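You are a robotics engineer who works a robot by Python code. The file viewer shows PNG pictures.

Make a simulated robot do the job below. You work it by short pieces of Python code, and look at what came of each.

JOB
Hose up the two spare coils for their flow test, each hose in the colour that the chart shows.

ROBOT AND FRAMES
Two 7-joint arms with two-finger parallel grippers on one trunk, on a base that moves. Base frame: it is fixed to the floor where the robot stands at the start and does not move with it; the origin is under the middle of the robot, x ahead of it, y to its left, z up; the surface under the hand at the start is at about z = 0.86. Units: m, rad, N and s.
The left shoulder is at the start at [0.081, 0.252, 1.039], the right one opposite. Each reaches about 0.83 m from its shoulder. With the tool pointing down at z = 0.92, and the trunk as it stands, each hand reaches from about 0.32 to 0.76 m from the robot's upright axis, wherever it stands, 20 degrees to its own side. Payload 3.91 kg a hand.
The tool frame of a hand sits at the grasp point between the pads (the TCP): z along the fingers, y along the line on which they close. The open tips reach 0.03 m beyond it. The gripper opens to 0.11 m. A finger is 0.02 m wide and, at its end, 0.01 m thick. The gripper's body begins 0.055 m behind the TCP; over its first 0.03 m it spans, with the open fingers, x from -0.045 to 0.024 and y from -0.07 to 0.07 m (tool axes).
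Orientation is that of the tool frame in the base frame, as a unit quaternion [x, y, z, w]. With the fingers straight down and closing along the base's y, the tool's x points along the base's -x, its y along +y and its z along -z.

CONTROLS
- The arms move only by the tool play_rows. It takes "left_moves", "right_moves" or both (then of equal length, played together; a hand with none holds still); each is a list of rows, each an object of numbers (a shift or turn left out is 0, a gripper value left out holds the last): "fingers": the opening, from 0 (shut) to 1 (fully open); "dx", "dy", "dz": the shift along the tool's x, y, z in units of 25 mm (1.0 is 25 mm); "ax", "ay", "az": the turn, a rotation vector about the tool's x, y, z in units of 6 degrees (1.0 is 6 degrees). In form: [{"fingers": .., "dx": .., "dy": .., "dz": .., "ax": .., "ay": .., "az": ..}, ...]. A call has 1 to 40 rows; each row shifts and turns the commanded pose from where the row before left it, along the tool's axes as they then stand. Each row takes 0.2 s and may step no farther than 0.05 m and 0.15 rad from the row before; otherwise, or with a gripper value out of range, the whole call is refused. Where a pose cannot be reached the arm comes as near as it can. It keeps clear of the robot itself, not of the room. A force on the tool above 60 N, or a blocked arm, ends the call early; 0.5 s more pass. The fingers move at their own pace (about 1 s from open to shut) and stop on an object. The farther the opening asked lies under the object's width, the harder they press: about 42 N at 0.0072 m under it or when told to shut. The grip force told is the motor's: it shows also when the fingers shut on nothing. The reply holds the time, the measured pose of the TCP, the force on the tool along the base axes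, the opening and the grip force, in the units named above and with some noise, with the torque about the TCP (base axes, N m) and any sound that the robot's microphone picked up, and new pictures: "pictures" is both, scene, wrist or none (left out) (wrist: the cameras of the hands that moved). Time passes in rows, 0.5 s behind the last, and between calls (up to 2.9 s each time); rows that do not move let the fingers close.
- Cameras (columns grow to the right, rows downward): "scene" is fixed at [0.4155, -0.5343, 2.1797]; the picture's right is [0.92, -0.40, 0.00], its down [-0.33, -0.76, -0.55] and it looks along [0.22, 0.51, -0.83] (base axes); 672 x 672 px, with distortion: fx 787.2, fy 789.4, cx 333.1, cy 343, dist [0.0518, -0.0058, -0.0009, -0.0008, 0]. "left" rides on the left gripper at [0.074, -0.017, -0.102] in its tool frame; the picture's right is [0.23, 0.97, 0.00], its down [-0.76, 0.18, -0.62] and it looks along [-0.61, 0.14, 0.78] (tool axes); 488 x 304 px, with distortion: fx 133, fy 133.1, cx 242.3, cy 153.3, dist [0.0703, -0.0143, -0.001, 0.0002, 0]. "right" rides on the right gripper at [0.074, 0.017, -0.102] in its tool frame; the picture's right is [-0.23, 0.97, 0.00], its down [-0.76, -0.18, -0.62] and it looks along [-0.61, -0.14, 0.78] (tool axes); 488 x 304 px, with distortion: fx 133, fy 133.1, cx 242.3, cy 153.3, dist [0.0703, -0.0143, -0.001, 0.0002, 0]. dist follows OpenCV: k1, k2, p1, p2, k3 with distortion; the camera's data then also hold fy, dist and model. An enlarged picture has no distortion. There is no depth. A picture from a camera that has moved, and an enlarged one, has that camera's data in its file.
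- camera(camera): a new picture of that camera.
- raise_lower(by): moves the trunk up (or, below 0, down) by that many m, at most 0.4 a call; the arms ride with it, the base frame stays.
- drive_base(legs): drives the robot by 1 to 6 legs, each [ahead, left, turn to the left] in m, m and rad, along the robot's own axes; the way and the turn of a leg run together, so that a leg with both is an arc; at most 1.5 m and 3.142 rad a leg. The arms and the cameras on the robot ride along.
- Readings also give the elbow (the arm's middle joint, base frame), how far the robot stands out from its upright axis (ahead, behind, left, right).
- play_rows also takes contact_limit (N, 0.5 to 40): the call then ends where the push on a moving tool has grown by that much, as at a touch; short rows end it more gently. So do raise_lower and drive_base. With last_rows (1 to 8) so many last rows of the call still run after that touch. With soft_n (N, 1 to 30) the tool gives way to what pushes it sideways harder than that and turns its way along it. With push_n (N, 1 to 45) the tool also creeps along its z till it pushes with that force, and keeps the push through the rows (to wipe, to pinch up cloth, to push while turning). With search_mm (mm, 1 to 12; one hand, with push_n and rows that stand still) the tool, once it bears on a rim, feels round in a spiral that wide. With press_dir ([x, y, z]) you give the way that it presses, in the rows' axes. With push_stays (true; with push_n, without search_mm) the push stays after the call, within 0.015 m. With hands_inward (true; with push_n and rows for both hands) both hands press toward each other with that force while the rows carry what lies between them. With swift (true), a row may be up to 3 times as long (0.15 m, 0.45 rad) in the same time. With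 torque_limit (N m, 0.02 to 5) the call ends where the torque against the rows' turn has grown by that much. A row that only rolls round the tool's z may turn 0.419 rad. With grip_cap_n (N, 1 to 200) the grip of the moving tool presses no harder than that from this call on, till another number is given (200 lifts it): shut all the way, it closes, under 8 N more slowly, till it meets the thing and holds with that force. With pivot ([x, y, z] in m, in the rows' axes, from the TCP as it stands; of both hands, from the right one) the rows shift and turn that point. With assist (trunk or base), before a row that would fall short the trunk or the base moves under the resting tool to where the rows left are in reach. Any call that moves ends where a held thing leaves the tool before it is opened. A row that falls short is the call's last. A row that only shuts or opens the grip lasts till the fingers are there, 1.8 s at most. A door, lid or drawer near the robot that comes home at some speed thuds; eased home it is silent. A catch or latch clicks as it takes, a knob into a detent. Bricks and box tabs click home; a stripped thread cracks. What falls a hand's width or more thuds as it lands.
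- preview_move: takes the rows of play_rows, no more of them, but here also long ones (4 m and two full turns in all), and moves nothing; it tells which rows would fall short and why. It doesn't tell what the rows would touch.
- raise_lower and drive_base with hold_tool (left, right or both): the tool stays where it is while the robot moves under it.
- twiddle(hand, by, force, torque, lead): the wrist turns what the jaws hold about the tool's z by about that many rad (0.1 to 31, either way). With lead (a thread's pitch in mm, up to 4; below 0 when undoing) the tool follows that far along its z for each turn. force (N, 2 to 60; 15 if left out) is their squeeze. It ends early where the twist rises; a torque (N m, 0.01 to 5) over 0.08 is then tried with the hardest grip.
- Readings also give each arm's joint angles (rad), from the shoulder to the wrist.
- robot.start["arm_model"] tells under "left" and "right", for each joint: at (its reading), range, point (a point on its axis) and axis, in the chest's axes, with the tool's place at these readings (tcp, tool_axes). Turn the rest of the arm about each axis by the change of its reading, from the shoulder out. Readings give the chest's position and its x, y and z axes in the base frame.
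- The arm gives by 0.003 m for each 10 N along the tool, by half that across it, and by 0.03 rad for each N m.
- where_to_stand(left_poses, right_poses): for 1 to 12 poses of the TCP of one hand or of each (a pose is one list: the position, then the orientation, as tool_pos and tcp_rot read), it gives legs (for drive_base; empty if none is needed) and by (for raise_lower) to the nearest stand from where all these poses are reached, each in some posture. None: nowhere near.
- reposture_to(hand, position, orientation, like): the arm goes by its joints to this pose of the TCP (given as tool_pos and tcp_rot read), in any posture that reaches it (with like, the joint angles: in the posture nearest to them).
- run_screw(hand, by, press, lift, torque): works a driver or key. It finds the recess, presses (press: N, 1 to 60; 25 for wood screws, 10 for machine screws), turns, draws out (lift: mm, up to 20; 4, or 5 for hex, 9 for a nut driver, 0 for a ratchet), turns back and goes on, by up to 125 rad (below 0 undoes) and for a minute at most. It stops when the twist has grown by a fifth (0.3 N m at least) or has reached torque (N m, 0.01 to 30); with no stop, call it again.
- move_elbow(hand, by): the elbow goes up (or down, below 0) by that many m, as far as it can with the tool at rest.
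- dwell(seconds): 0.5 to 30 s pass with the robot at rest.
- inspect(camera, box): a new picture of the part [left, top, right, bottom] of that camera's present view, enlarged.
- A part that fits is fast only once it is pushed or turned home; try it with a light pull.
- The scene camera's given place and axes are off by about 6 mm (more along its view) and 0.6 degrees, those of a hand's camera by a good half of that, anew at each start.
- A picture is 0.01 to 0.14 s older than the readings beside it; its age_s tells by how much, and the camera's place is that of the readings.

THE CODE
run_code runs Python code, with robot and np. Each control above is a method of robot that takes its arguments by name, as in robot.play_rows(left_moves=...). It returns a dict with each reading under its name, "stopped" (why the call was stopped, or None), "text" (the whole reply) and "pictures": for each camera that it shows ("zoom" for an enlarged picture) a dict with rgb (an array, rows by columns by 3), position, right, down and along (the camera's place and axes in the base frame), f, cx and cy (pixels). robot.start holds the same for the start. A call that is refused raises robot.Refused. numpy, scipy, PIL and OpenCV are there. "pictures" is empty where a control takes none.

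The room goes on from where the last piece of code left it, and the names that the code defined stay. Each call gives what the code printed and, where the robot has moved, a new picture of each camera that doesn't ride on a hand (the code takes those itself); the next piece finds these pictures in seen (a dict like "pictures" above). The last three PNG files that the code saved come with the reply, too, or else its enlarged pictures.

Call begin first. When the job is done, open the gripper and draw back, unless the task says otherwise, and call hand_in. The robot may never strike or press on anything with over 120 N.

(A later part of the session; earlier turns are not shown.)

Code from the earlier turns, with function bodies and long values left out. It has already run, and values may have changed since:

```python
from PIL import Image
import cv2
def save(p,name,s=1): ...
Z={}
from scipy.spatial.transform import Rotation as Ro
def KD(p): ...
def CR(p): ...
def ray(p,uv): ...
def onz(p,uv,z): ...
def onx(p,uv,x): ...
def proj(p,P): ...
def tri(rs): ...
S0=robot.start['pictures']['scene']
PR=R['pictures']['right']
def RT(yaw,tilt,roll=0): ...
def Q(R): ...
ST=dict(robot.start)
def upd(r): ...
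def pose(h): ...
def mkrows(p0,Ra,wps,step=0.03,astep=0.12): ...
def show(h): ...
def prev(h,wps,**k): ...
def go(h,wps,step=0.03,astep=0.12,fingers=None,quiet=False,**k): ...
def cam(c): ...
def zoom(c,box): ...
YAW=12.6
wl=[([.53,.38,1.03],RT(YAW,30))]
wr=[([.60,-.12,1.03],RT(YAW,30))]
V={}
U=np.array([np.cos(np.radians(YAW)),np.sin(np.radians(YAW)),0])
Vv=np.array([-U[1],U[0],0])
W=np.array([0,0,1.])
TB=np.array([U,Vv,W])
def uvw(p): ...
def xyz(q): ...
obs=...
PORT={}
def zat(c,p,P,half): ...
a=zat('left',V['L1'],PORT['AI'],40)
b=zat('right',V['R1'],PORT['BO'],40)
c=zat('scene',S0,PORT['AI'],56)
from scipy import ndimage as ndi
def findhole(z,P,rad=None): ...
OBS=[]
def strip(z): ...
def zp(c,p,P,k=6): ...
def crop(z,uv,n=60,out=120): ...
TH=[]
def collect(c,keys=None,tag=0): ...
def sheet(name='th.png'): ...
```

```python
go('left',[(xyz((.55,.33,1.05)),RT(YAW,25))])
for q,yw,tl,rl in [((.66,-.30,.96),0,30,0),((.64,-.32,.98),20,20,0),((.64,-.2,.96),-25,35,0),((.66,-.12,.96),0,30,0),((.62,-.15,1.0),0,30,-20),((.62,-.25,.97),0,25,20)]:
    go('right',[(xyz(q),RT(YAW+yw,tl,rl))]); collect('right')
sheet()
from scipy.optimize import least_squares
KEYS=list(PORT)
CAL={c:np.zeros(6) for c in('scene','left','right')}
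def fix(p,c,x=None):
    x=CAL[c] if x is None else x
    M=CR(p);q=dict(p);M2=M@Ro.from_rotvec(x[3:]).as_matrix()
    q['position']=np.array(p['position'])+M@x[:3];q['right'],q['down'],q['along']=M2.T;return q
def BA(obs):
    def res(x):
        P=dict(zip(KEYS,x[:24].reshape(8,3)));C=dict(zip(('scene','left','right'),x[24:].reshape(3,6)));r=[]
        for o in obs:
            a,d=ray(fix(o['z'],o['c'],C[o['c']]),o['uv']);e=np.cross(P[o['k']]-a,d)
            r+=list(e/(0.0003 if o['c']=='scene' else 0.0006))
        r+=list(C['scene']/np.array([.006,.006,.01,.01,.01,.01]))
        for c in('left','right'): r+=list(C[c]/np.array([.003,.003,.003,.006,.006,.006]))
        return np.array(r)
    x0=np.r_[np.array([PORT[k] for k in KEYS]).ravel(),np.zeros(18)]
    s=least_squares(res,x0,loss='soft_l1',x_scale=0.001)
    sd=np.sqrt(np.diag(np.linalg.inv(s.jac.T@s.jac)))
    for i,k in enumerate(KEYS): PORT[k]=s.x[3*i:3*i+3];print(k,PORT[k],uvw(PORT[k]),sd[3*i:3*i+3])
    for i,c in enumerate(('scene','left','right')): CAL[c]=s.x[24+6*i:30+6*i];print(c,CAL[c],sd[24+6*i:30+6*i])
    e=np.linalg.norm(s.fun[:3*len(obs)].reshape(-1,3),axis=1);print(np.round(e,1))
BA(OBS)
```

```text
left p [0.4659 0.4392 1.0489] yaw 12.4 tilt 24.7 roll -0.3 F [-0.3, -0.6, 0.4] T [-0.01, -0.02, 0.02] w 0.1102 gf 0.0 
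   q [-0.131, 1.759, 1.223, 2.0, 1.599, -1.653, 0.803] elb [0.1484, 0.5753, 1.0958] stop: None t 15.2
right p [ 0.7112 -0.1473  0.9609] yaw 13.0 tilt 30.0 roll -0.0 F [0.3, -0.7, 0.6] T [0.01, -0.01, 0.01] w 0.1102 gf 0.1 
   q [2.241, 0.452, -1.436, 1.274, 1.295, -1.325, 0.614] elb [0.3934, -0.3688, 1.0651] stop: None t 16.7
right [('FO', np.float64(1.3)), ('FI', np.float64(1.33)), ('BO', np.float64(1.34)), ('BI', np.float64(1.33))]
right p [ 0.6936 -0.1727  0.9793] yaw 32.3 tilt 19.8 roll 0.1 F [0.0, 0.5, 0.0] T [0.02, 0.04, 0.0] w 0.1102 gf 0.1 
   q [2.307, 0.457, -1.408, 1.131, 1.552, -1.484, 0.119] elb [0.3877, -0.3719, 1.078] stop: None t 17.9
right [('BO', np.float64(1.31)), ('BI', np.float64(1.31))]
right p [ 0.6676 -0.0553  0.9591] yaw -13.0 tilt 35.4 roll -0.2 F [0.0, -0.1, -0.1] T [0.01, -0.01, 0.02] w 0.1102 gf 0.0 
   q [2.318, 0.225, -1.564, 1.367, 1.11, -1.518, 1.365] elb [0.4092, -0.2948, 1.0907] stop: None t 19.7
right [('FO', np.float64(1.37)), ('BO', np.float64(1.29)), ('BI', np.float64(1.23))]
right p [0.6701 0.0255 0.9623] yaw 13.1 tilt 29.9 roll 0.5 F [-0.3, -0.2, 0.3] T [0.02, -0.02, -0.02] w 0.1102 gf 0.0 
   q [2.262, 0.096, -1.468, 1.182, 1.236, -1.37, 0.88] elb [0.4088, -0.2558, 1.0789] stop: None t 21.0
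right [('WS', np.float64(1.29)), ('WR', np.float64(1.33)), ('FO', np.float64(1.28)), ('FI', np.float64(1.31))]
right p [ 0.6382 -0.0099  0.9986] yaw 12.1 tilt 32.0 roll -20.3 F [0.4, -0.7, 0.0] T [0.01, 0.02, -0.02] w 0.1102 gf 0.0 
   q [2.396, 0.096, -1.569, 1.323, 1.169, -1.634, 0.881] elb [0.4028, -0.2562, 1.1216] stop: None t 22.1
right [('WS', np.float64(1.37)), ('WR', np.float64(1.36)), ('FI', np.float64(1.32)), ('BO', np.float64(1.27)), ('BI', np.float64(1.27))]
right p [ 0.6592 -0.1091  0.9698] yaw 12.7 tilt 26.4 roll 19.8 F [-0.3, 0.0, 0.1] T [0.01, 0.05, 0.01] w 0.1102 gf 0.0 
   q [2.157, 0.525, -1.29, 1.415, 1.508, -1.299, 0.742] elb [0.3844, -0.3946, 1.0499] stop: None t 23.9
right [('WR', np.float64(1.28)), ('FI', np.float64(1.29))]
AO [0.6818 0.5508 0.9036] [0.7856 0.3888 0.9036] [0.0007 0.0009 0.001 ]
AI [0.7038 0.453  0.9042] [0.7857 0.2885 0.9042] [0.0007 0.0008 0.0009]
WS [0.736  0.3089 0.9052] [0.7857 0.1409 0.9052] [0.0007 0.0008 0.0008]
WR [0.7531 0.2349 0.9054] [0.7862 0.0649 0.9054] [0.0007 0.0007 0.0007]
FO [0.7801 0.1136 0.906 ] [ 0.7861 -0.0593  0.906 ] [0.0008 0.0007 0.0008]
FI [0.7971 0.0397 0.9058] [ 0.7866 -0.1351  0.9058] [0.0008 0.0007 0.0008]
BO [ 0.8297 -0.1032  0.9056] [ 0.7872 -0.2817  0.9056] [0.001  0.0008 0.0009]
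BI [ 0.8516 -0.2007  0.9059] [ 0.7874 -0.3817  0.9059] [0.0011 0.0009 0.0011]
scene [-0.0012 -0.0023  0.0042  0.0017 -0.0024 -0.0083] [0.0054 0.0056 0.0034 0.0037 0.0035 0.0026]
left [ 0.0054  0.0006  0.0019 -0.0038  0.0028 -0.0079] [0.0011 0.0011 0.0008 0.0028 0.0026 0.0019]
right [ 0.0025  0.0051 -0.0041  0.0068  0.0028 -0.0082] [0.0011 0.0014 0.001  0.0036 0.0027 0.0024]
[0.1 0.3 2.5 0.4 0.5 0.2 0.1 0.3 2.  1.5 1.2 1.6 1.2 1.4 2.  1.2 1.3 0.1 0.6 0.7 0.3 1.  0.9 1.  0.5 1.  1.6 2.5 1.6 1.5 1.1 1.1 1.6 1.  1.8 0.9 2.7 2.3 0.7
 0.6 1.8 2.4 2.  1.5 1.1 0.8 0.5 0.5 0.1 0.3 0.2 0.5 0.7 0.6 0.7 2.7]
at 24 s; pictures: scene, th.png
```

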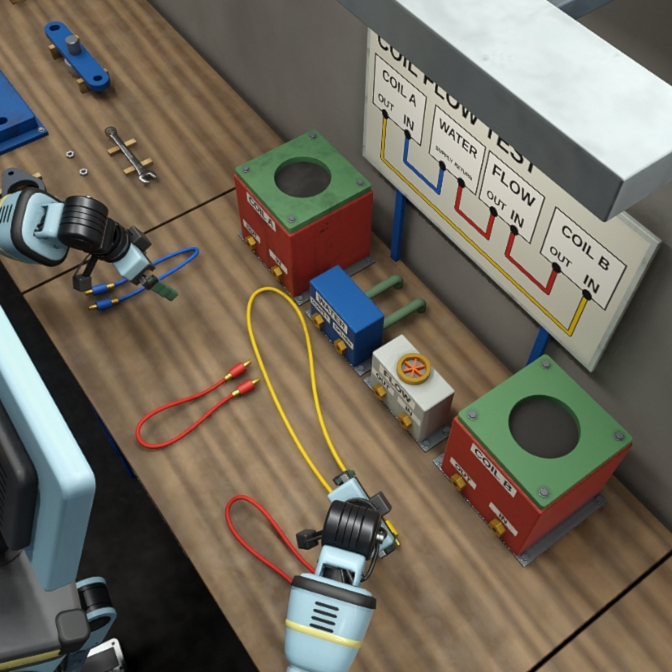

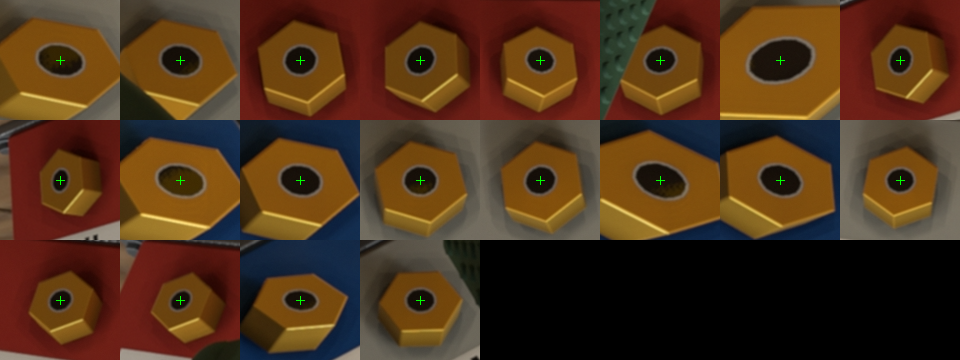

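```python
YAW=12.73
U=np.array([np.cos(np.radians(YAW)),np.sin(np.radians(YAW)),0]);Vv=np.array([-U[1],U[0],0]);TB=np.array([U,Vv,W])
go('right',[([.45,-.36,1.08],RT(0,25))]);go('left',[([.45,.36,1.08],RT(0,25))])
r=upd(robot.drive_base(legs=[[0,0,0.217],[0.05,0,0]]));print(r['text'])
for k in KEYS: print(k,uvw(PORT[k]))
```

```text
right p [ 0.4528 -0.3625  1.0808] yaw 0.3 tilt 24.5 roll 0.4 F [0.4, 0.0, 1.3] T [-0.01, -0.03, -0.01] w 0.1102 gf 0.1 
   q [2.452, 1.251, -1.175, 2.065, 1.669, -1.82, 0.815] elb [0.2012, -0.5593, 1.0837] stop: None t 26.7
left p [0.4483 0.36   1.0791] yaw 0.2 tilt 25.3 roll 0.4 F [-0.8, 0.3, 0.7] T [0.02, 0.01, -0.02] w 0.1102 gf 0.0 
   q [-0.106, 1.873, 1.297, 2.094, 1.745, -1.635, 0.813] elb [0.1687, 0.5598, 1.1303] stop: None t 27.8
time_s: 30.0
left_tool_pos: [0.4114, 0.4601, 1.0789]
left_tcp_rot: [-0.106, 0.97, 0.025, 0.215]
left_wrist_force: [0.3, -0.3, -1.2]
left_wrist_torque: [-0.01, 0.0, 0.01]
left_gripper_width: 0.1102
left_gripper_force: 0.0
left_joint angles: [-0.106, 1.874, 1.295, 2.086, 1.752, -1.639, 0.808]
left_elbow: [0.0978, 0.595, 1.1322]
right_tool_pos: [0.5679, -0.2452, 1.0805]
right_tcp_rot: [-0.107, 0.971, 0.024, 0.211]
right_wrist_force: [0.0, -0.2, 0.0]
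right_wrist_torque: [0.01, 0.0, 0.02]
right_gripper_width: 0.1102
right_gripper_force: 0.0
right_joint angles: [2.454, 1.25, -1.176, 2.066, 1.667, -1.824, 0.817]
right_elbow: [0.3654, -0.4907, 1.0885]
trunk travel left (down, up): [-0.299, 0.215]
robot x, y, heading: [0.0485, 0.0124, 0.219]
stands out: [0.474, 0.316, 0.632, 0.632]
chest position: [0.1127, 0.024, 1.0499]
chest axes: [[0.8133, 0.1772, -0.5541], [-0.2129, 0.9771, 0.0], [0.5414, 0.118, 0.8324]]
AO [0.7864 0.387  0.9036]
AI [0.7863 0.2867 0.9042]
WS [0.786  0.1391 0.9052]
WR [0.7863 0.0632 0.9054]
FO [ 0.786  -0.0611  0.906 ]
FI [ 0.7863 -0.1369  0.9058]
BO [ 0.7865 -0.2835  0.9056]
BI [ 0.7865 -0.3834  0.9059]
at 30 s; pictures: scene
```

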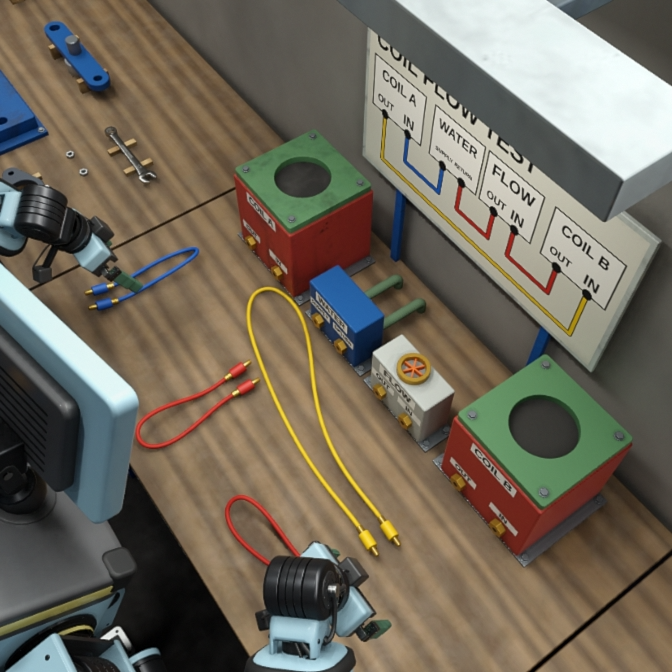

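```python
def chk(c,keys=None):
    n=len(OBS);collect(c,keys,tag=1);out={}
    for o in OBS[n:]:
        a,d=ray(fix(o['z'],c),o['uv']);P=PORT[o['k']];X=a+d*((P-a)@U)/(d@U);out[o['k']]=uvw(X-P);print('  ',o['k'],np.round(uvw(X-P)*1000,1))
    TH.clear();return out
def still(h,n=2,**k):
    return upd(robot.play_rows(**{h+'_moves':[dict(dx=0)]*n},**k))
go('right',[(xyz((.66,-.33,.97)),RT(YAW,30))]);still('right')
chk('right')
go('right',[(xyz((.62,-.45,1.05)),RT(YAW,30))]);still('right')
SC=fix(cam('scene'),'scene')
def sz(P,k=6): return fix(zp('scene',SC,np.array(P),k),'scene')
z=sz(xyz((.63,-.275,.87)));save(z,'a.png');Z['y']=z
```

```text
right p [ 0.7166 -0.178   0.9702] yaw 12.6 tilt 29.7 roll 0.1 F [-0.3, -0.8, -0.4] T [0.01, -0.01, 0.02] w 0.1102 gf 0.2 
   q [2.176, 0.991, -1.314, 1.763, 1.281, -1.457, 0.747] elb [0.4387, -0.4305, 1.0507] stop: None t 32.0
right [('FO', np.float64(1.25)), ('FI', np.float64(1.3)), ('BO', np.float64(1.3)), ('BI', np.float64(1.27))]
   FO [ 0.   0.4 -0.7]
   FI [ 0.   0.2 -0.7]
   BO [ 0.  -0.5 -0.3]
   BI [ 0.  -0.6 -0.3]
right p [ 0.7041 -0.3011  1.0497] yaw 13.0 tilt 30.2 roll -0.0 F [0.2, 0.2, 0.2] T [-0.05, 0.02, 0.02] w 0.1102 gf 0.0 
   q [2.29, 1.196, -1.216, 1.67, 1.435, -1.573, 0.44] elb [0.387, -0.4817, 1.0717] stop: None t 34.0
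at 34 s; pictures: scene, a.png
```

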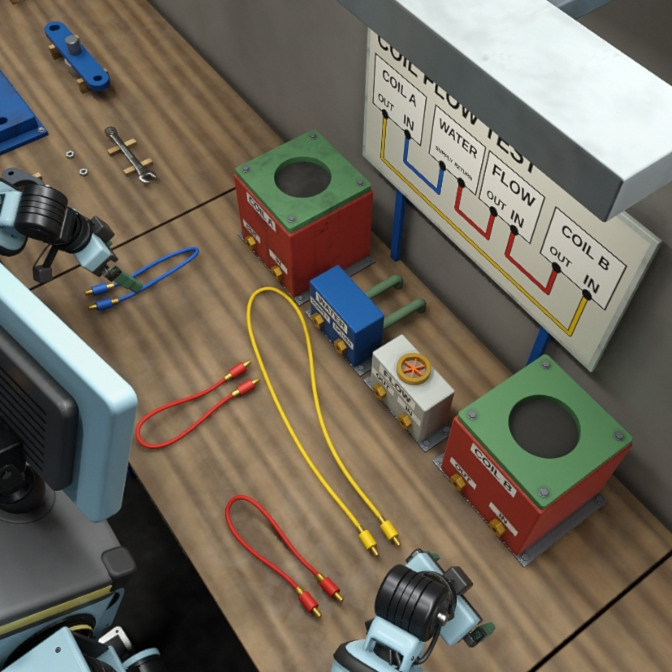

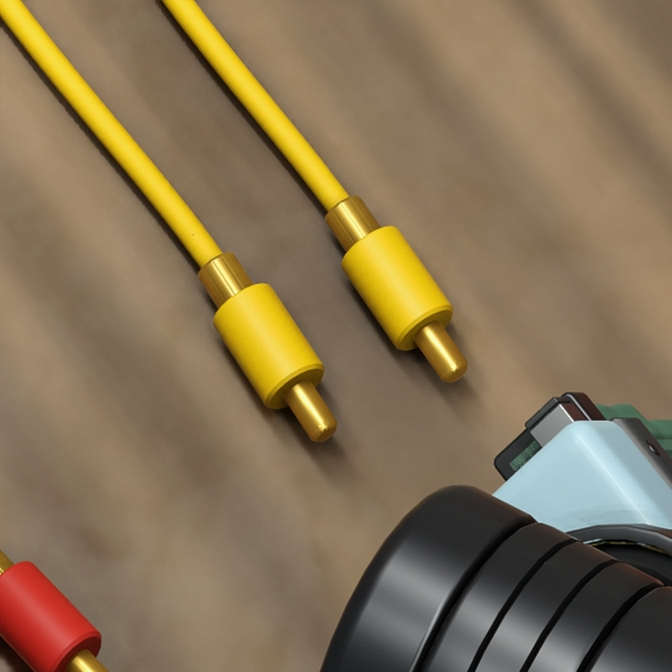

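```python
DIM=dict(rb=.0098,lb=.030,rp=.004,lp=.018,rf=.0062,lf=.014)
def axis(hd,pt): 
    hd,pt=np.radians([hd,pt]);return np.array([np.cos(hd)*np.cos(pt),np.sin(hd)*np.cos(pt),np.sin(pt)])
def parts(c,a,D):
    e1=np.cross(a,W);e1/=np.linalg.norm(e1);e2=np.cross(a,e1);t=np.linspace(0,2*np.pi,40,endpoint=False)
    ci=np.outer(np.cos(t),e1)+np.outer(np.sin(t),e2)
    ring=lambda s,r:c+a*s+ci*r
    h=D['lb']/2;tip=h+D['lp']
    return [np.vstack([ring(-h,D['rb']*.93),ring(-h+.001,D['rb']),ring(h-.001,D['rb']),ring(h,D['rb']*.9)]),
            np.vstack([ring(h,D['rp'])]+[ring(tip-.003+.003*np.sin(q),D['rp']-.003+.003*np.cos(q)) for q in np.linspace(0,np.pi/2,4)]),
            np.vstack([ring(-h,D['rf']),ring(-h-D['lf'],D['rf'])])]
def hulls(z,c,a,D): return [cv2.convexHull(proj(z,P).astype(np.float32))[:,0] for P in parts(c,a,D)]
def overlay(z,c,a,D=None,im=None):
    im=z['rgb'].copy() if im is None else im
    for h in hulls(z,c,a,D or DIM): cv2.polylines(im,[np.round(h*16).astype(np.int32)],True,(0,255,255),1,cv2.LINE_AA,4)
    return im
def pmask(z):
    im=cv2.GaussianBlur(z['rgb'],(0,0),0.8);hsv=cv2.cvtColor(im,cv2.COLOR_RGB2HSV)
    m=(hsv[...,1]>150)&(hsv[...,2]>50)&~((hsv[...,0]>45)&(hsv[...,0]<95))
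    m=ndi.binary_closing(m,iterations=2);h=ndi.binary_fill_holes(m)&~m;lab,n=ndi.label(h)
    for i in range(1,n+1):
        if (lab==i).sum()<1500: m|=lab==i
    return m
def sil(z,c,a,D):
    # 3D silhouette samples as (part, s, radius, radial dir)
    o=z['position'];out=[];h=D['lb']/2
    d=o-c;dp=d-a*(d@a);L_=np.linalg.norm(dp);dp/=L_;e=np.cross(a,dp)
    for r,s0,s1,n in[(D['rb'],-h+.002,h-.002,8),(D['rp'],h+.002,h+D['lp']-.004,5),(D['rf'],-h-D['lf']+.001,-h-.002,4)]:
        cs=r/L_;sn=np.sqrt(1-cs*cs)
        for sg in(1,-1):
            for s in np.linspace(s0,s1,n): out.append(c+a*s+r*(cs*dp+sg*sn*e))
    for s,r in((-h+.0005,D['rb']-.0003),(h-.0005,D['rb']-.0003)):
        sg=-1 if (d-a*s)@a*np.sign(s)>0 else 1
        for q in np.radians([-78,-66,-55,55,66,78]): out.append(c+a*s+r*(sg*np.cos(q)*dp+np.sin(q)*e))
    T=c+a*(h+D['lp']-.003);v=(o-T)/np.linalg.norm(o-T);f=a-v*(a@v);f/=np.linalg.norm(f)
    for q in np.radians([-40,-20,0,20,40]):
        n=np.cos(q)*f+np.sin(q)*np.cross(v,f);rad=n-a*(n@a);rad/=np.linalg.norm(rad)+1e-9
        out.append(T+.003*n+(D['rp']-.003)*rad)
    return np.array(out)
def fitplug(zs,c,hd,pt=0,z0=None,dims=False,pw=2.,name='fit.png',verbose=True):
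    sd=[]
    for z in zs:
        m=pmask(z);sd.append(ndi.gaussian_filter(ndi.distance_transform_edt(~m)-ndi.distance_transform_edt(m),0.8))
    ks=list(DIM);x=np.r_[c,hd/1000,pt/1000,[DIM[k] for k in ks] if dims else []]
    un=lambda x:(x[:3],axis(x[3]*1000,x[4]*1000),dict(zip(ks,x[5:])) if dims else DIM)
    for fs in(2.,.6,.25):
        cc,a,D=un(x);keep=[]
        for z in zs:
            uv=proj(z,sil(z,cc,a,D));H=hulls(z,cc,a,D);s=z['f']/((cc-z['position'])@z['along'])
            keep.append(np.array([all(cv2.pointPolygonTest(h,(float(p[0]),float(p[1])),True)<0.0005*s for h in H) and 0<p[0]<z['rgb'].shape[1]-1 and 0<p[1]<z['rgb'].shape[0]-1 for p in uv]))
        def res(x):
            cc,a,D=un(x);r=[]
            for z,s_,k in zip(zs,sd,keep):
                uv=proj(z,sil(z,cc,a,D))[k];s=z['f']/((cc-z['position'])@z['along'])
                r+=list(ndi.map_coordinates(s_,[uv[:,1],uv[:,0]],order=1,mode='nearest')/s*1000)
            if z0 is not None:r+=[(x[2]-z0)*1000*fs]*10
            r.append((x[4]*1000-pt)/pw*fs*.3)
            return np.array(r)
        s=least_squares(res,x,loss='cauchy',f_scale=fs,x_scale=.001,diff_step=None);x=s.x
    cc,a,D=un(x)
    ims=[overlay(z,cc,a,D) for z in zs];Hm=max(i.shape[0] for i in ims)
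    Image.fromarray(np.hstack([cv2.resize(i,(int(i.shape[1]*Hm/i.shape[0]),Hm),interpolation=cv2.INTER_CUBIC) for i in ims])).save(name)
    if verbose:print('plug',cc,'uvw',uvw(cc),'hd %.1f (rel %.1f) pitch %.1f'%(x[3]*1000,x[3]*1000-YAW,x[4]*1000),'medres %.2f'%np.median(abs(s.fun)),D if dims else '')
    return cc,x[3]*1000,x[4]*1000
def guess(z,tip,back,zz=.87):
    A=onz(z,tip,zz);B=onz(z,back,zz);d=A-B;d/=np.linalg.norm(d)
    return A-d*(DIM['lp']+DIM['lb']/2),np.degrees(np.arctan2(d[1],d[0]))
c,hd=guess(Z['y'],(325,437),(215,265))
Y1=fitplug([Z['y']],c,hd,z0=.87,dims=True,name='a.png')
c,hd=guess(Z['y'],(457,378),(343,208))
Y2=fitplug([Z['y']],c,hd,z0=.87,dims=True,name='b.png')
w=[(Y1[0]+[0,0,.11]-axis(Y1[1],0)*.0,RT(Y1[1],30))]
prev('right',w+[(Y1[0]+[0,0,.02],None)])
```

```text
plug [ 0.6555 -0.1243  0.87  ] uvw [ 0.612  -0.2657  0.87  ] hd -82.0 (rel -94.7) pitch 2.3 medres 0.08 {'rb': np.float64(0.01009974576018785), 'lb': np.float64(0.029999007324337062), 'rp': np.float64(0.004615759145361334), 'lp': np.float64(0.016222552529092292), 'rf': np.float64(0.00611107172370549), 'lf': np.float64(0.010975584851189464)}
plug [ 0.6966 -0.1231  0.87  ] uvw [ 0.6523 -0.2736  0.87  ] hd -81.5 (rel -94.2) pitch 2.5 medres 0.07 {'rb': np.float64(0.009999226768034771), 'lb': np.float64(0.030295659786893282), 'rp': np.float64(0.0046850197042414676), 'lp': np.float64(0.015938814814199433), 'rf': np.float64(0.006083385240085808), 'lf': np.float64(0.010822420295992678)}
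every row is in reach
at 34 s; pictures: scene, a.png, b.png
```

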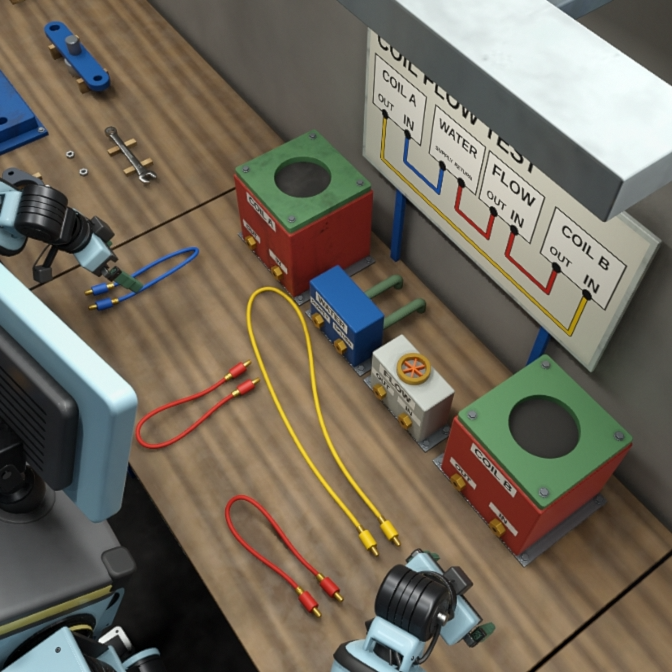

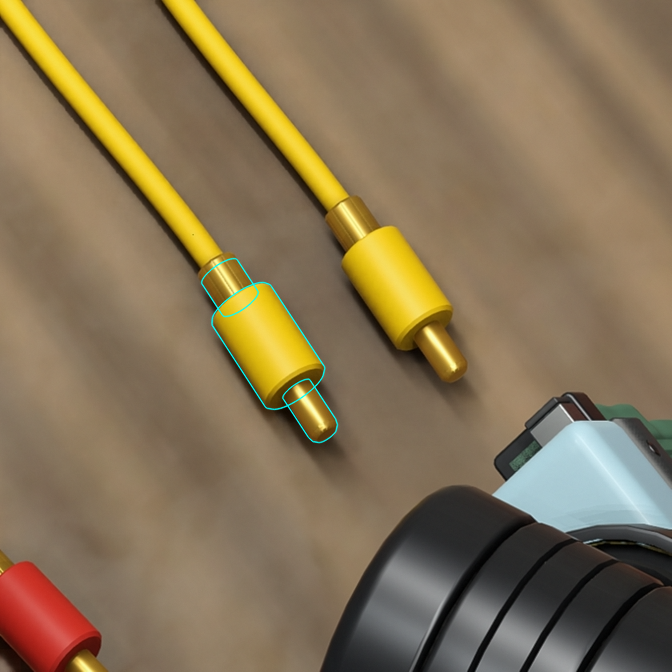

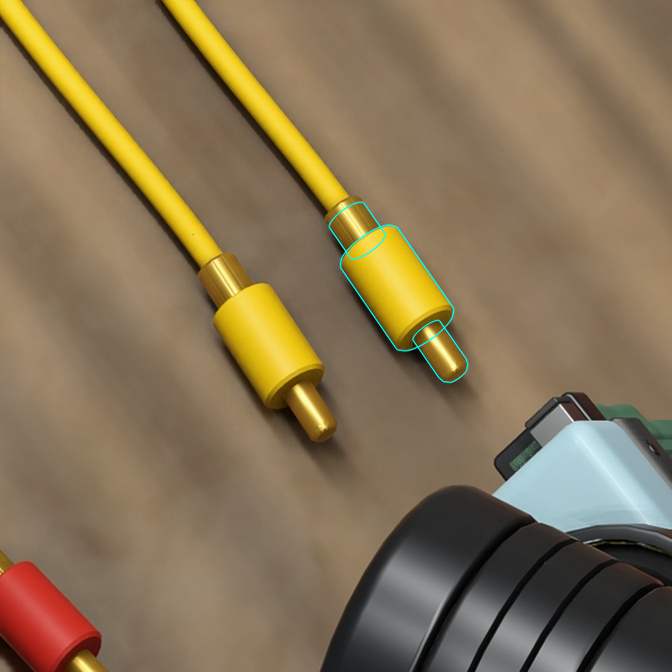

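```python
DIM=dict(rb=.010,lb=.030,rp=.0045,lp=.016,rf=.006,lf=.012)
TILT=25
def grasp_pose(c,hd,tilt=None,back=0.002,dz=0.0228):
    t=TILT if tilt is None else tilt
    return np.array(c)+W*dz-axis(hd,0)*(dz*np.tan(np.radians(t))+back),RT(hd,t)
def hz(h,P,k=3): 
    p=fix(cam(h),h);return fix(zp(h,p,np.array(P),k),h)
gp,gR=grasp_pose(Y1[0],Y1[1])
go('right',[(gp+[0,0,.12],gR)],fingers=0.032/0.11)
go('right',[(gp+[0,0,.045],gR)]);still('right');show('right')
z=hz('right',Y1[0],4)
Image.fromarray(overlay(z,Y1[0],axis(Y1[1],0))).resize((976,616),Image.LANCZOS).save('a.png')
Y1b=fitplug([Z['y'],z],Y1[0],Y1[1],name='b.png',pw=10)
save(cam('right'),'c.png',2)
```

```text
right p [ 0.6532 -0.1126  1.0144] yaw -82.3 tilt 25.2 roll 0.1 F [0.0, 0.2, -0.6] T [-0.03, -0.01, -0.02] w 0.0317 gf 0.0 
   q [2.621, 0.515, -1.841, 1.459, 1.709, -1.946, 2.489] elb [0.48, -0.2959, 1.1657] stop: None t 37.7
right p [ 0.6543 -0.1115  0.9384] yaw -81.5 tilt 24.5 roll 0.1 F [0.1, -0.4, 0.3] T [0.0, -0.02, -0.03] w 0.0317 gf 0.0 
   q [2.515, 0.539, -1.885, 1.538, 1.649, -1.824, 2.553] elb [0.4931, -0.3018, 1.135] stop: None t 38.6
right p [ 0.6541 -0.1114  0.9388] yaw -81.5 tilt 24.5 roll 0.1 F [-0.3, 0.6, -0.4] T [-0.02, -0.02, -0.01] w 0.0317 gf 0.0 
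   q [2.517, 0.539, -1.883, 1.538, 1.649, -1.824, 2.553] elb [0.4931, -0.3018, 1.135] stop: None t 39.1
plug [ 0.6559 -0.1247  0.8691] uvw [ 0.6123 -0.2662  0.8691] hd -83.2 (rel -95.9) pitch 7.2 medres 0.59
at 39 s; pictures: scene, a.png, b.png, c.png
```

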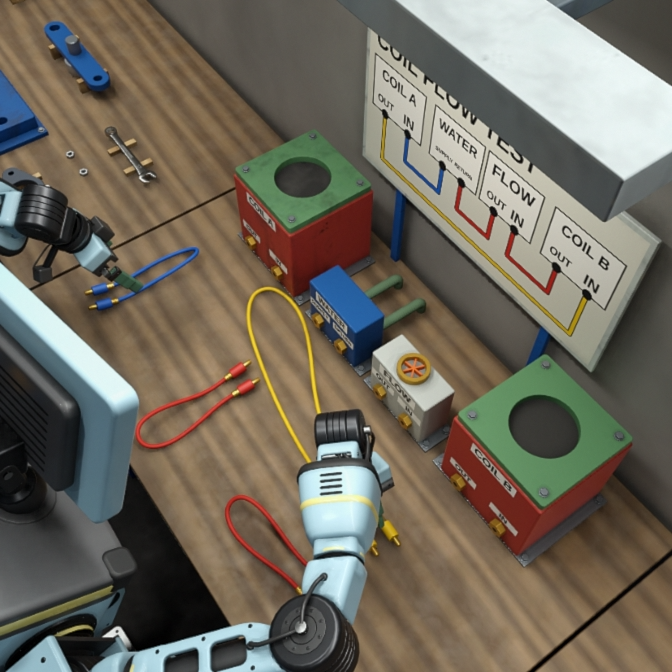

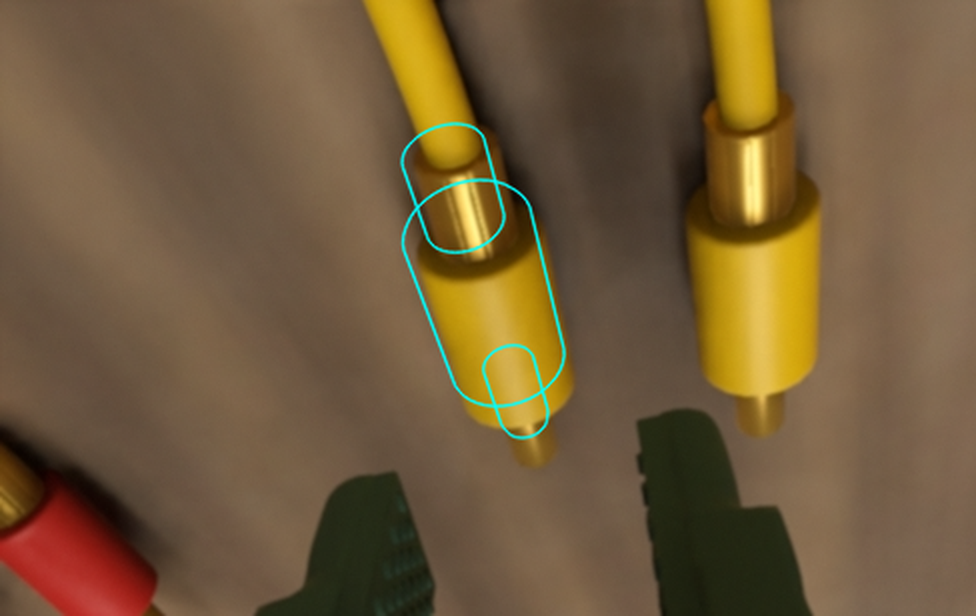

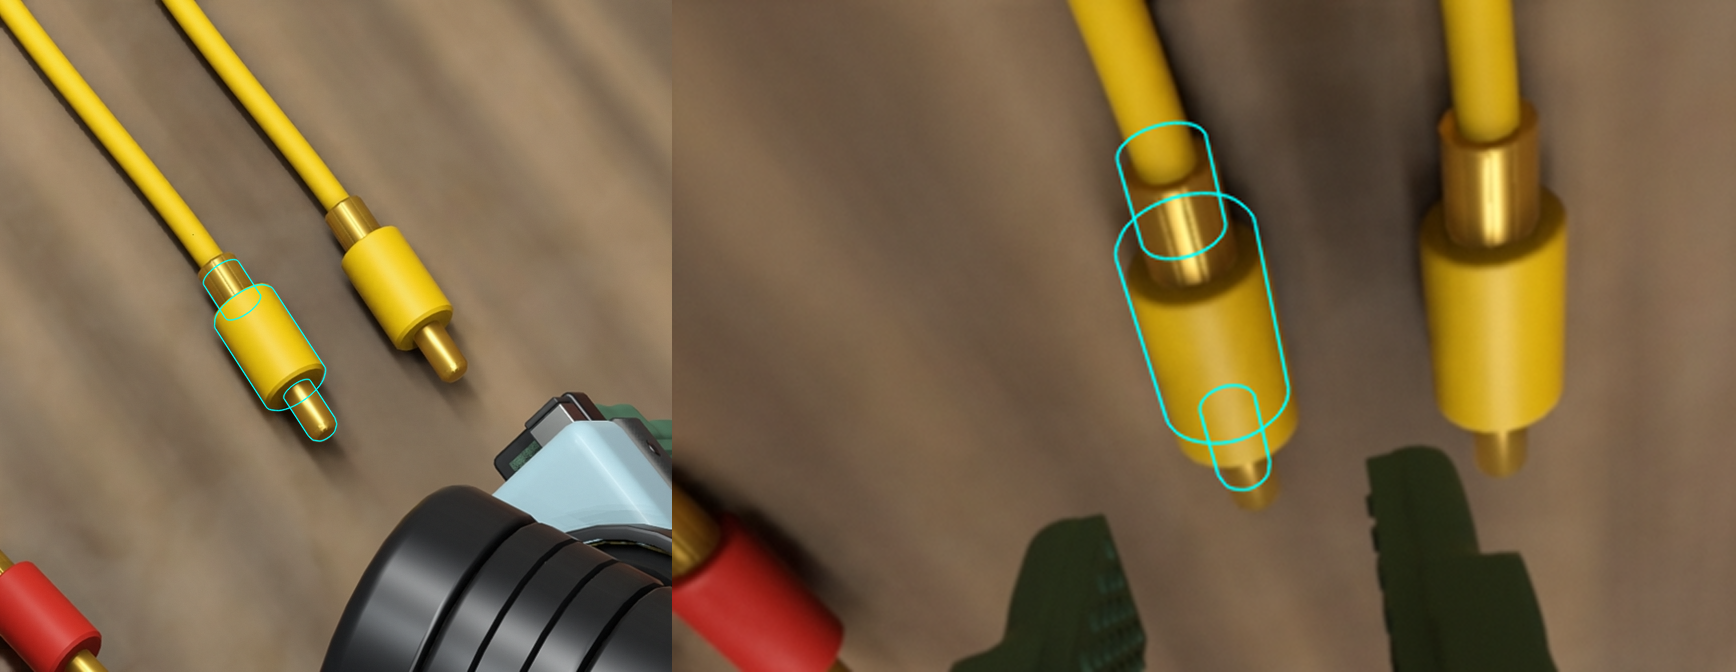

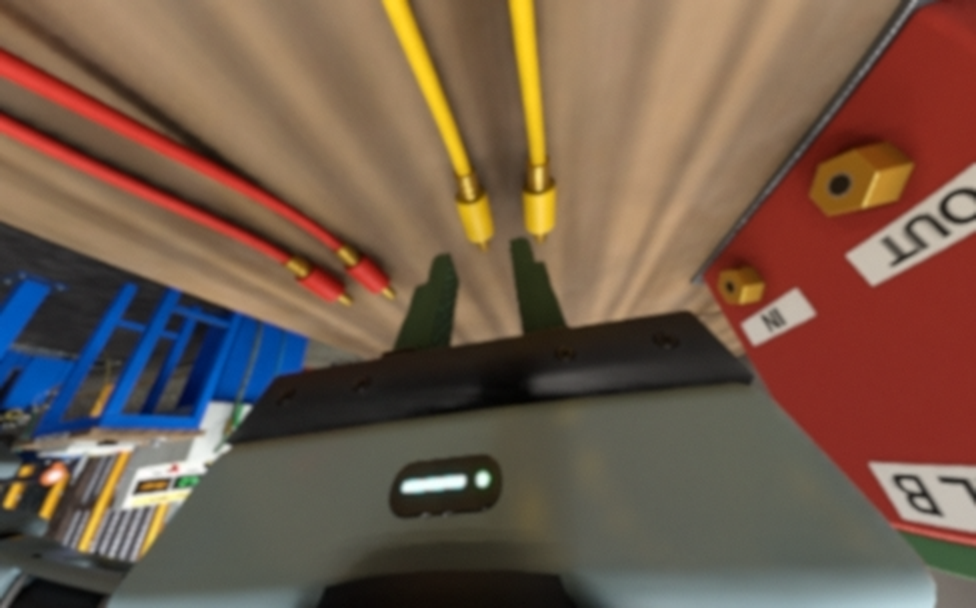

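```python
Z['yh']=z
for a,b in [((325,437),(535/2,461/2)),((457,378),(760/2,431/2))]:
    P,e=tri([ray(Z['y'],a),ray(z,b)]);print(P,uvw(P),e)
o=Z['y']['position'];c=Y1[0]+(o-Y1[0])*0.004/(o[2]-.87)
Y1b=fitplug([Z['y'],z],c,Y1[1],name='b.png',pw=10)
c=Y2[0]+(o-Y2[0])*0.004/(o[2]-.87)
Y2b=fitplug([Z['y'],z],c,Y2[1],name='c.png',pw=10)
chk('right')
```

```text
[ 0.6595 -0.1569  0.877 ] [ 0.6087 -0.2984  0.877 ] [0.0013025315462148362, 0.0013025315462150183]
[ 0.7011 -0.1556  0.8767] [ 0.6496 -0.3063  0.8767] [0.001449504212967414, 0.0014495042129670595]
plug [ 0.6559 -0.1247  0.8691] uvw [ 0.6123 -0.2662  0.8691] hd -83.2 (rel -95.9) pitch 7.2 medres 0.59 
plug [ 0.6965 -0.1235  0.8708] uvw [ 0.6522 -0.274   0.8708] hd -82.5 (rel -95.2) pitch 6.2 medres 0.44 
right [('BO', np.float64(1.26)), ('BI', np.float64(1.24))]
   BO [-0.   1.3  3.6]
   BI [0.  2.8 2.7]
at 39 s; pictures: b.png, c.png
```

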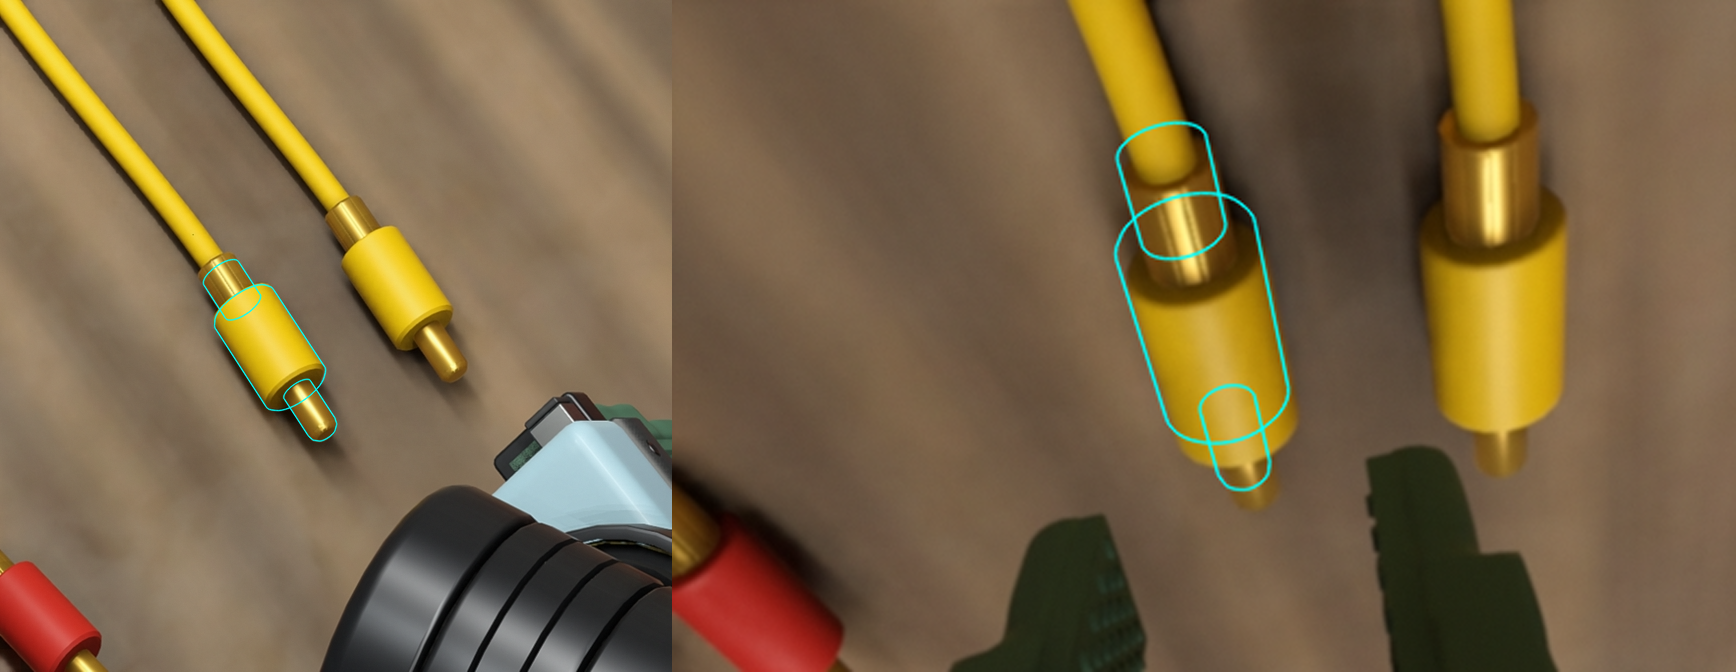

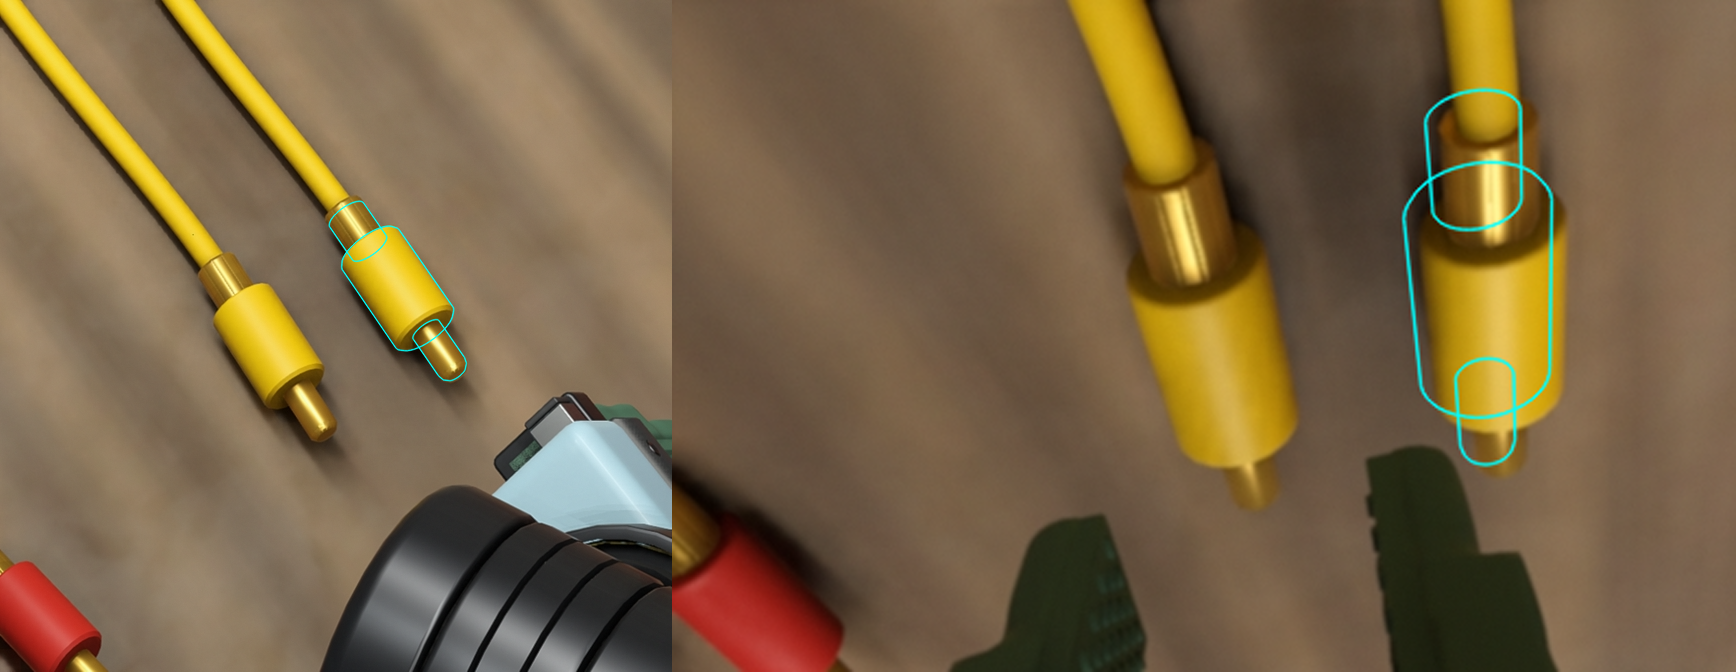

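```python
def collect(c,keys=None,tag=0):
    p=fix(cam(c),c);got=[]
    for k in (keys or PORT):
        P=PORT[k]; cc=(P-p['position'])@CR(p)
        if cc[2]<0.03: continue
        uv=proj(p,P);Ht,Wd=p['rgb'].shape[:2]
        if c!='scene' and (not(20<uv[0]<Wd-20 and 10<uv[1]<200) or np.linalg.norm(cc)>0.42): continue
        z=zp(c,p,P); h=findhole(fix(z,c),P)
        if h is None: continue
        OBS.append(dict(c=c,k=k,z=strip(z),uv=h[:2],tag=tag,q=ST.get(c+'_joint angles'))); got.append(k)
        t=crop(z,h[:2]);cv2.drawMarker(t,(60,60),(0,255,0),0,8,1);TH.append(t)
    return p
for q,yw,tl,rl in [((.62,-.27,.97),-85,25,0),((.64,-.22,.97),-60,25,0),((.68,-.30,.96),-30,25,0),((.72,-.30,.95),0,25,0),((.66,-.28,1.0),0,5,0),((.66,-.28,.96),0,45,0),((.66,-.25,.97),35,25,0),((.64,-.2,.97),65,25,0),((.70,-.10,.96),0,25,0),((.64,-.30,1.03),0,20,0)]:
    w=[(xyz(q),RT(YAW+yw,tl,rl))]
    go('right',w,quiet=True);still('right');show('right');chk('right')
```

```text
right p [ 0.6637 -0.1277  0.9691] yaw -72.5 tilt 25.3 roll -0.1 F [-0.6, -0.9, -0.1] T [0.03, 0.04, 0.0] w 0.0317 gf 0.0 
   q [2.566, 0.583, -1.866, 1.559, 1.606, -1.84, 2.361] elb [0.4831, -0.3141, 1.147] stop: None t 40.5
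   BO [0.  0.9 3.2]
   BI [-0.   2.3  2.6]
right p [ 0.673  -0.0726  0.97  ] yaw -47.4 tilt 25.2 roll -0.0 F [0.3, -0.1, 0.4] T [-0.01, 0.0, 0.02] w 0.0317 gf 0.1 
   q [2.56, 0.513, -1.834, 1.581, 1.529, -1.716, 2.035] elb [0.487, -0.2946, 1.1496] stop: None t 42.3
   FI [-0.   1.9  2.3]
   BO [0.  2.9 1.7]
right p [ 0.7294 -0.1409  0.9584] yaw -17.3 tilt 24.9 roll 0.4 F [-0.2, -0.3, 0.2] T [-0.01, -0.02, -0.01] w 0.0317 gf 0.1 
   q [2.519, 0.75, -1.822, 1.597, 1.41, -1.457, 1.354] elb [0.4709, -0.3646, 1.1229] stop: None t 44.3
   FI [-0.   2.1  0.8]
   BO [0.  1.8 0.8]
   BI [0.  2.  0.5]
right p [ 0.7705 -0.1337  0.9513] yaw 12.9 tilt 24.7 roll -0.1 F [0.0, 1.0, 0.2] T [0.01, -0.02, 0.01] w 0.0317 gf 0.1 
   q [2.482, 0.761, -1.806, 1.442, 1.529, -1.251, 0.686] elb [0.4721, -0.3676, 1.1115] stop: None t 46.3
   FO [-0.   0.5  0.8]
   FI [0.  0.6 0.9]
   BI [-0.   0.6  0.9]
right p [ 0.7053 -0.1284  0.999 ] yaw 12.9 tilt 5.0 roll 0.0 F [-0.1, 0.3, 0.0] T [0.02, -0.01, 0.01] w 0.0317 gf 0.2 
   q [2.56, 0.689, -1.763, 1.361, 1.806, -1.632, 0.646] elb [0.4738, -0.3485, 1.1404] stop: None t 47.8
   FO [-0.   0.3  1.9]
   FI [0.  0.4 1.9]
   BO [0.  0.5 1.8]
right p [ 0.7057 -0.1287  0.9606] yaw 12.7 tilt 44.8 roll 0.1 F [-0.6, 0.8, 0.5] T [-0.01, 0.02, 0.01] w 0.0317 gf 0.1 
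   q [2.491, 0.99, -1.81, 1.988, 1.058, -1.127, 1.141] elb [0.4317, -0.434, 1.0993] stop: None t 49.9
   FO [ 0.   0.2 -0.4]
   FI [-0.   0.1 -0.2]
   BO [-0.  -0.8  0.1]
   BI [ 0.  -1.2 -0.2]
right p [ 0.6978 -0.099   0.9682] yaw 47.7 tilt 25.2 roll -0.2 F [1.1, -0.4, 0.4] T [0.01, 0.01, 0.01] w 0.0317 gf 0.1 
   q [2.498, 0.871, -1.752, 1.663, 1.721, -1.199, 0.173] elb [0.4518, -0.3976, 1.1161] stop: None t 52.1
   FO [-0.  -0.1 -0.4]
   BO [ 0.  -1.8  1.2]
   BI [-0.  -2.5  1.5]
right p [ 0.6673 -0.0528  0.97  ] yaw 77.7 tilt 24.8 roll -0.1 F [-0.2, 0.0, -0.8] T [-0.02, -0.01, -0.03] w 0.0317 gf 0.1 
   q [2.464, 0.794, -1.681, 1.609, 1.927, -1.26, -0.344] elb [0.4678, -0.3786, 1.1065] stop: None t 54.1
   FI [ 0.   1.7 -0.3]
   BO [-0.  -0.4  0.8]
right p [0.706  0.055  0.9613] yaw 12.6 tilt 24.8 roll 0.1 F [-0.6, -0.5, -0.1] T [0.0, -0.01, 0.0] w 0.0317 gf 0.1 
   q [2.56, 0.351, -1.881, 1.428, 1.588, -1.246, 1.075] elb [0.4941, -0.2413, 1.152] stop: None t 57.1
   WS [0.  1.5 0.4]
   WR [-0.   1.   0.5]
   BO [ 0.  -1.6  1.2]
   BI [-0.  -1.9  1.1]
right p [ 0.69   -0.1506  1.0282] yaw 12.8 tilt 20.2 roll -0.1 F [-0.6, 0.0, 0.2] T [0.01, 0.01, 0.06] w 0.0317 gf 0.0 
   q [2.662, 0.867, -1.74, 1.648, 1.662, -1.504, 0.759] elb [0.439, -0.3998, 1.1384] stop: None t 59.7
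   FO [-0.   1.4 -2.1]
   FI [-0.   0.8 -1.9]
at 60 s; pictures: scene, 219_zoom.png, 220_zoom.png, 221_zoom.png
```

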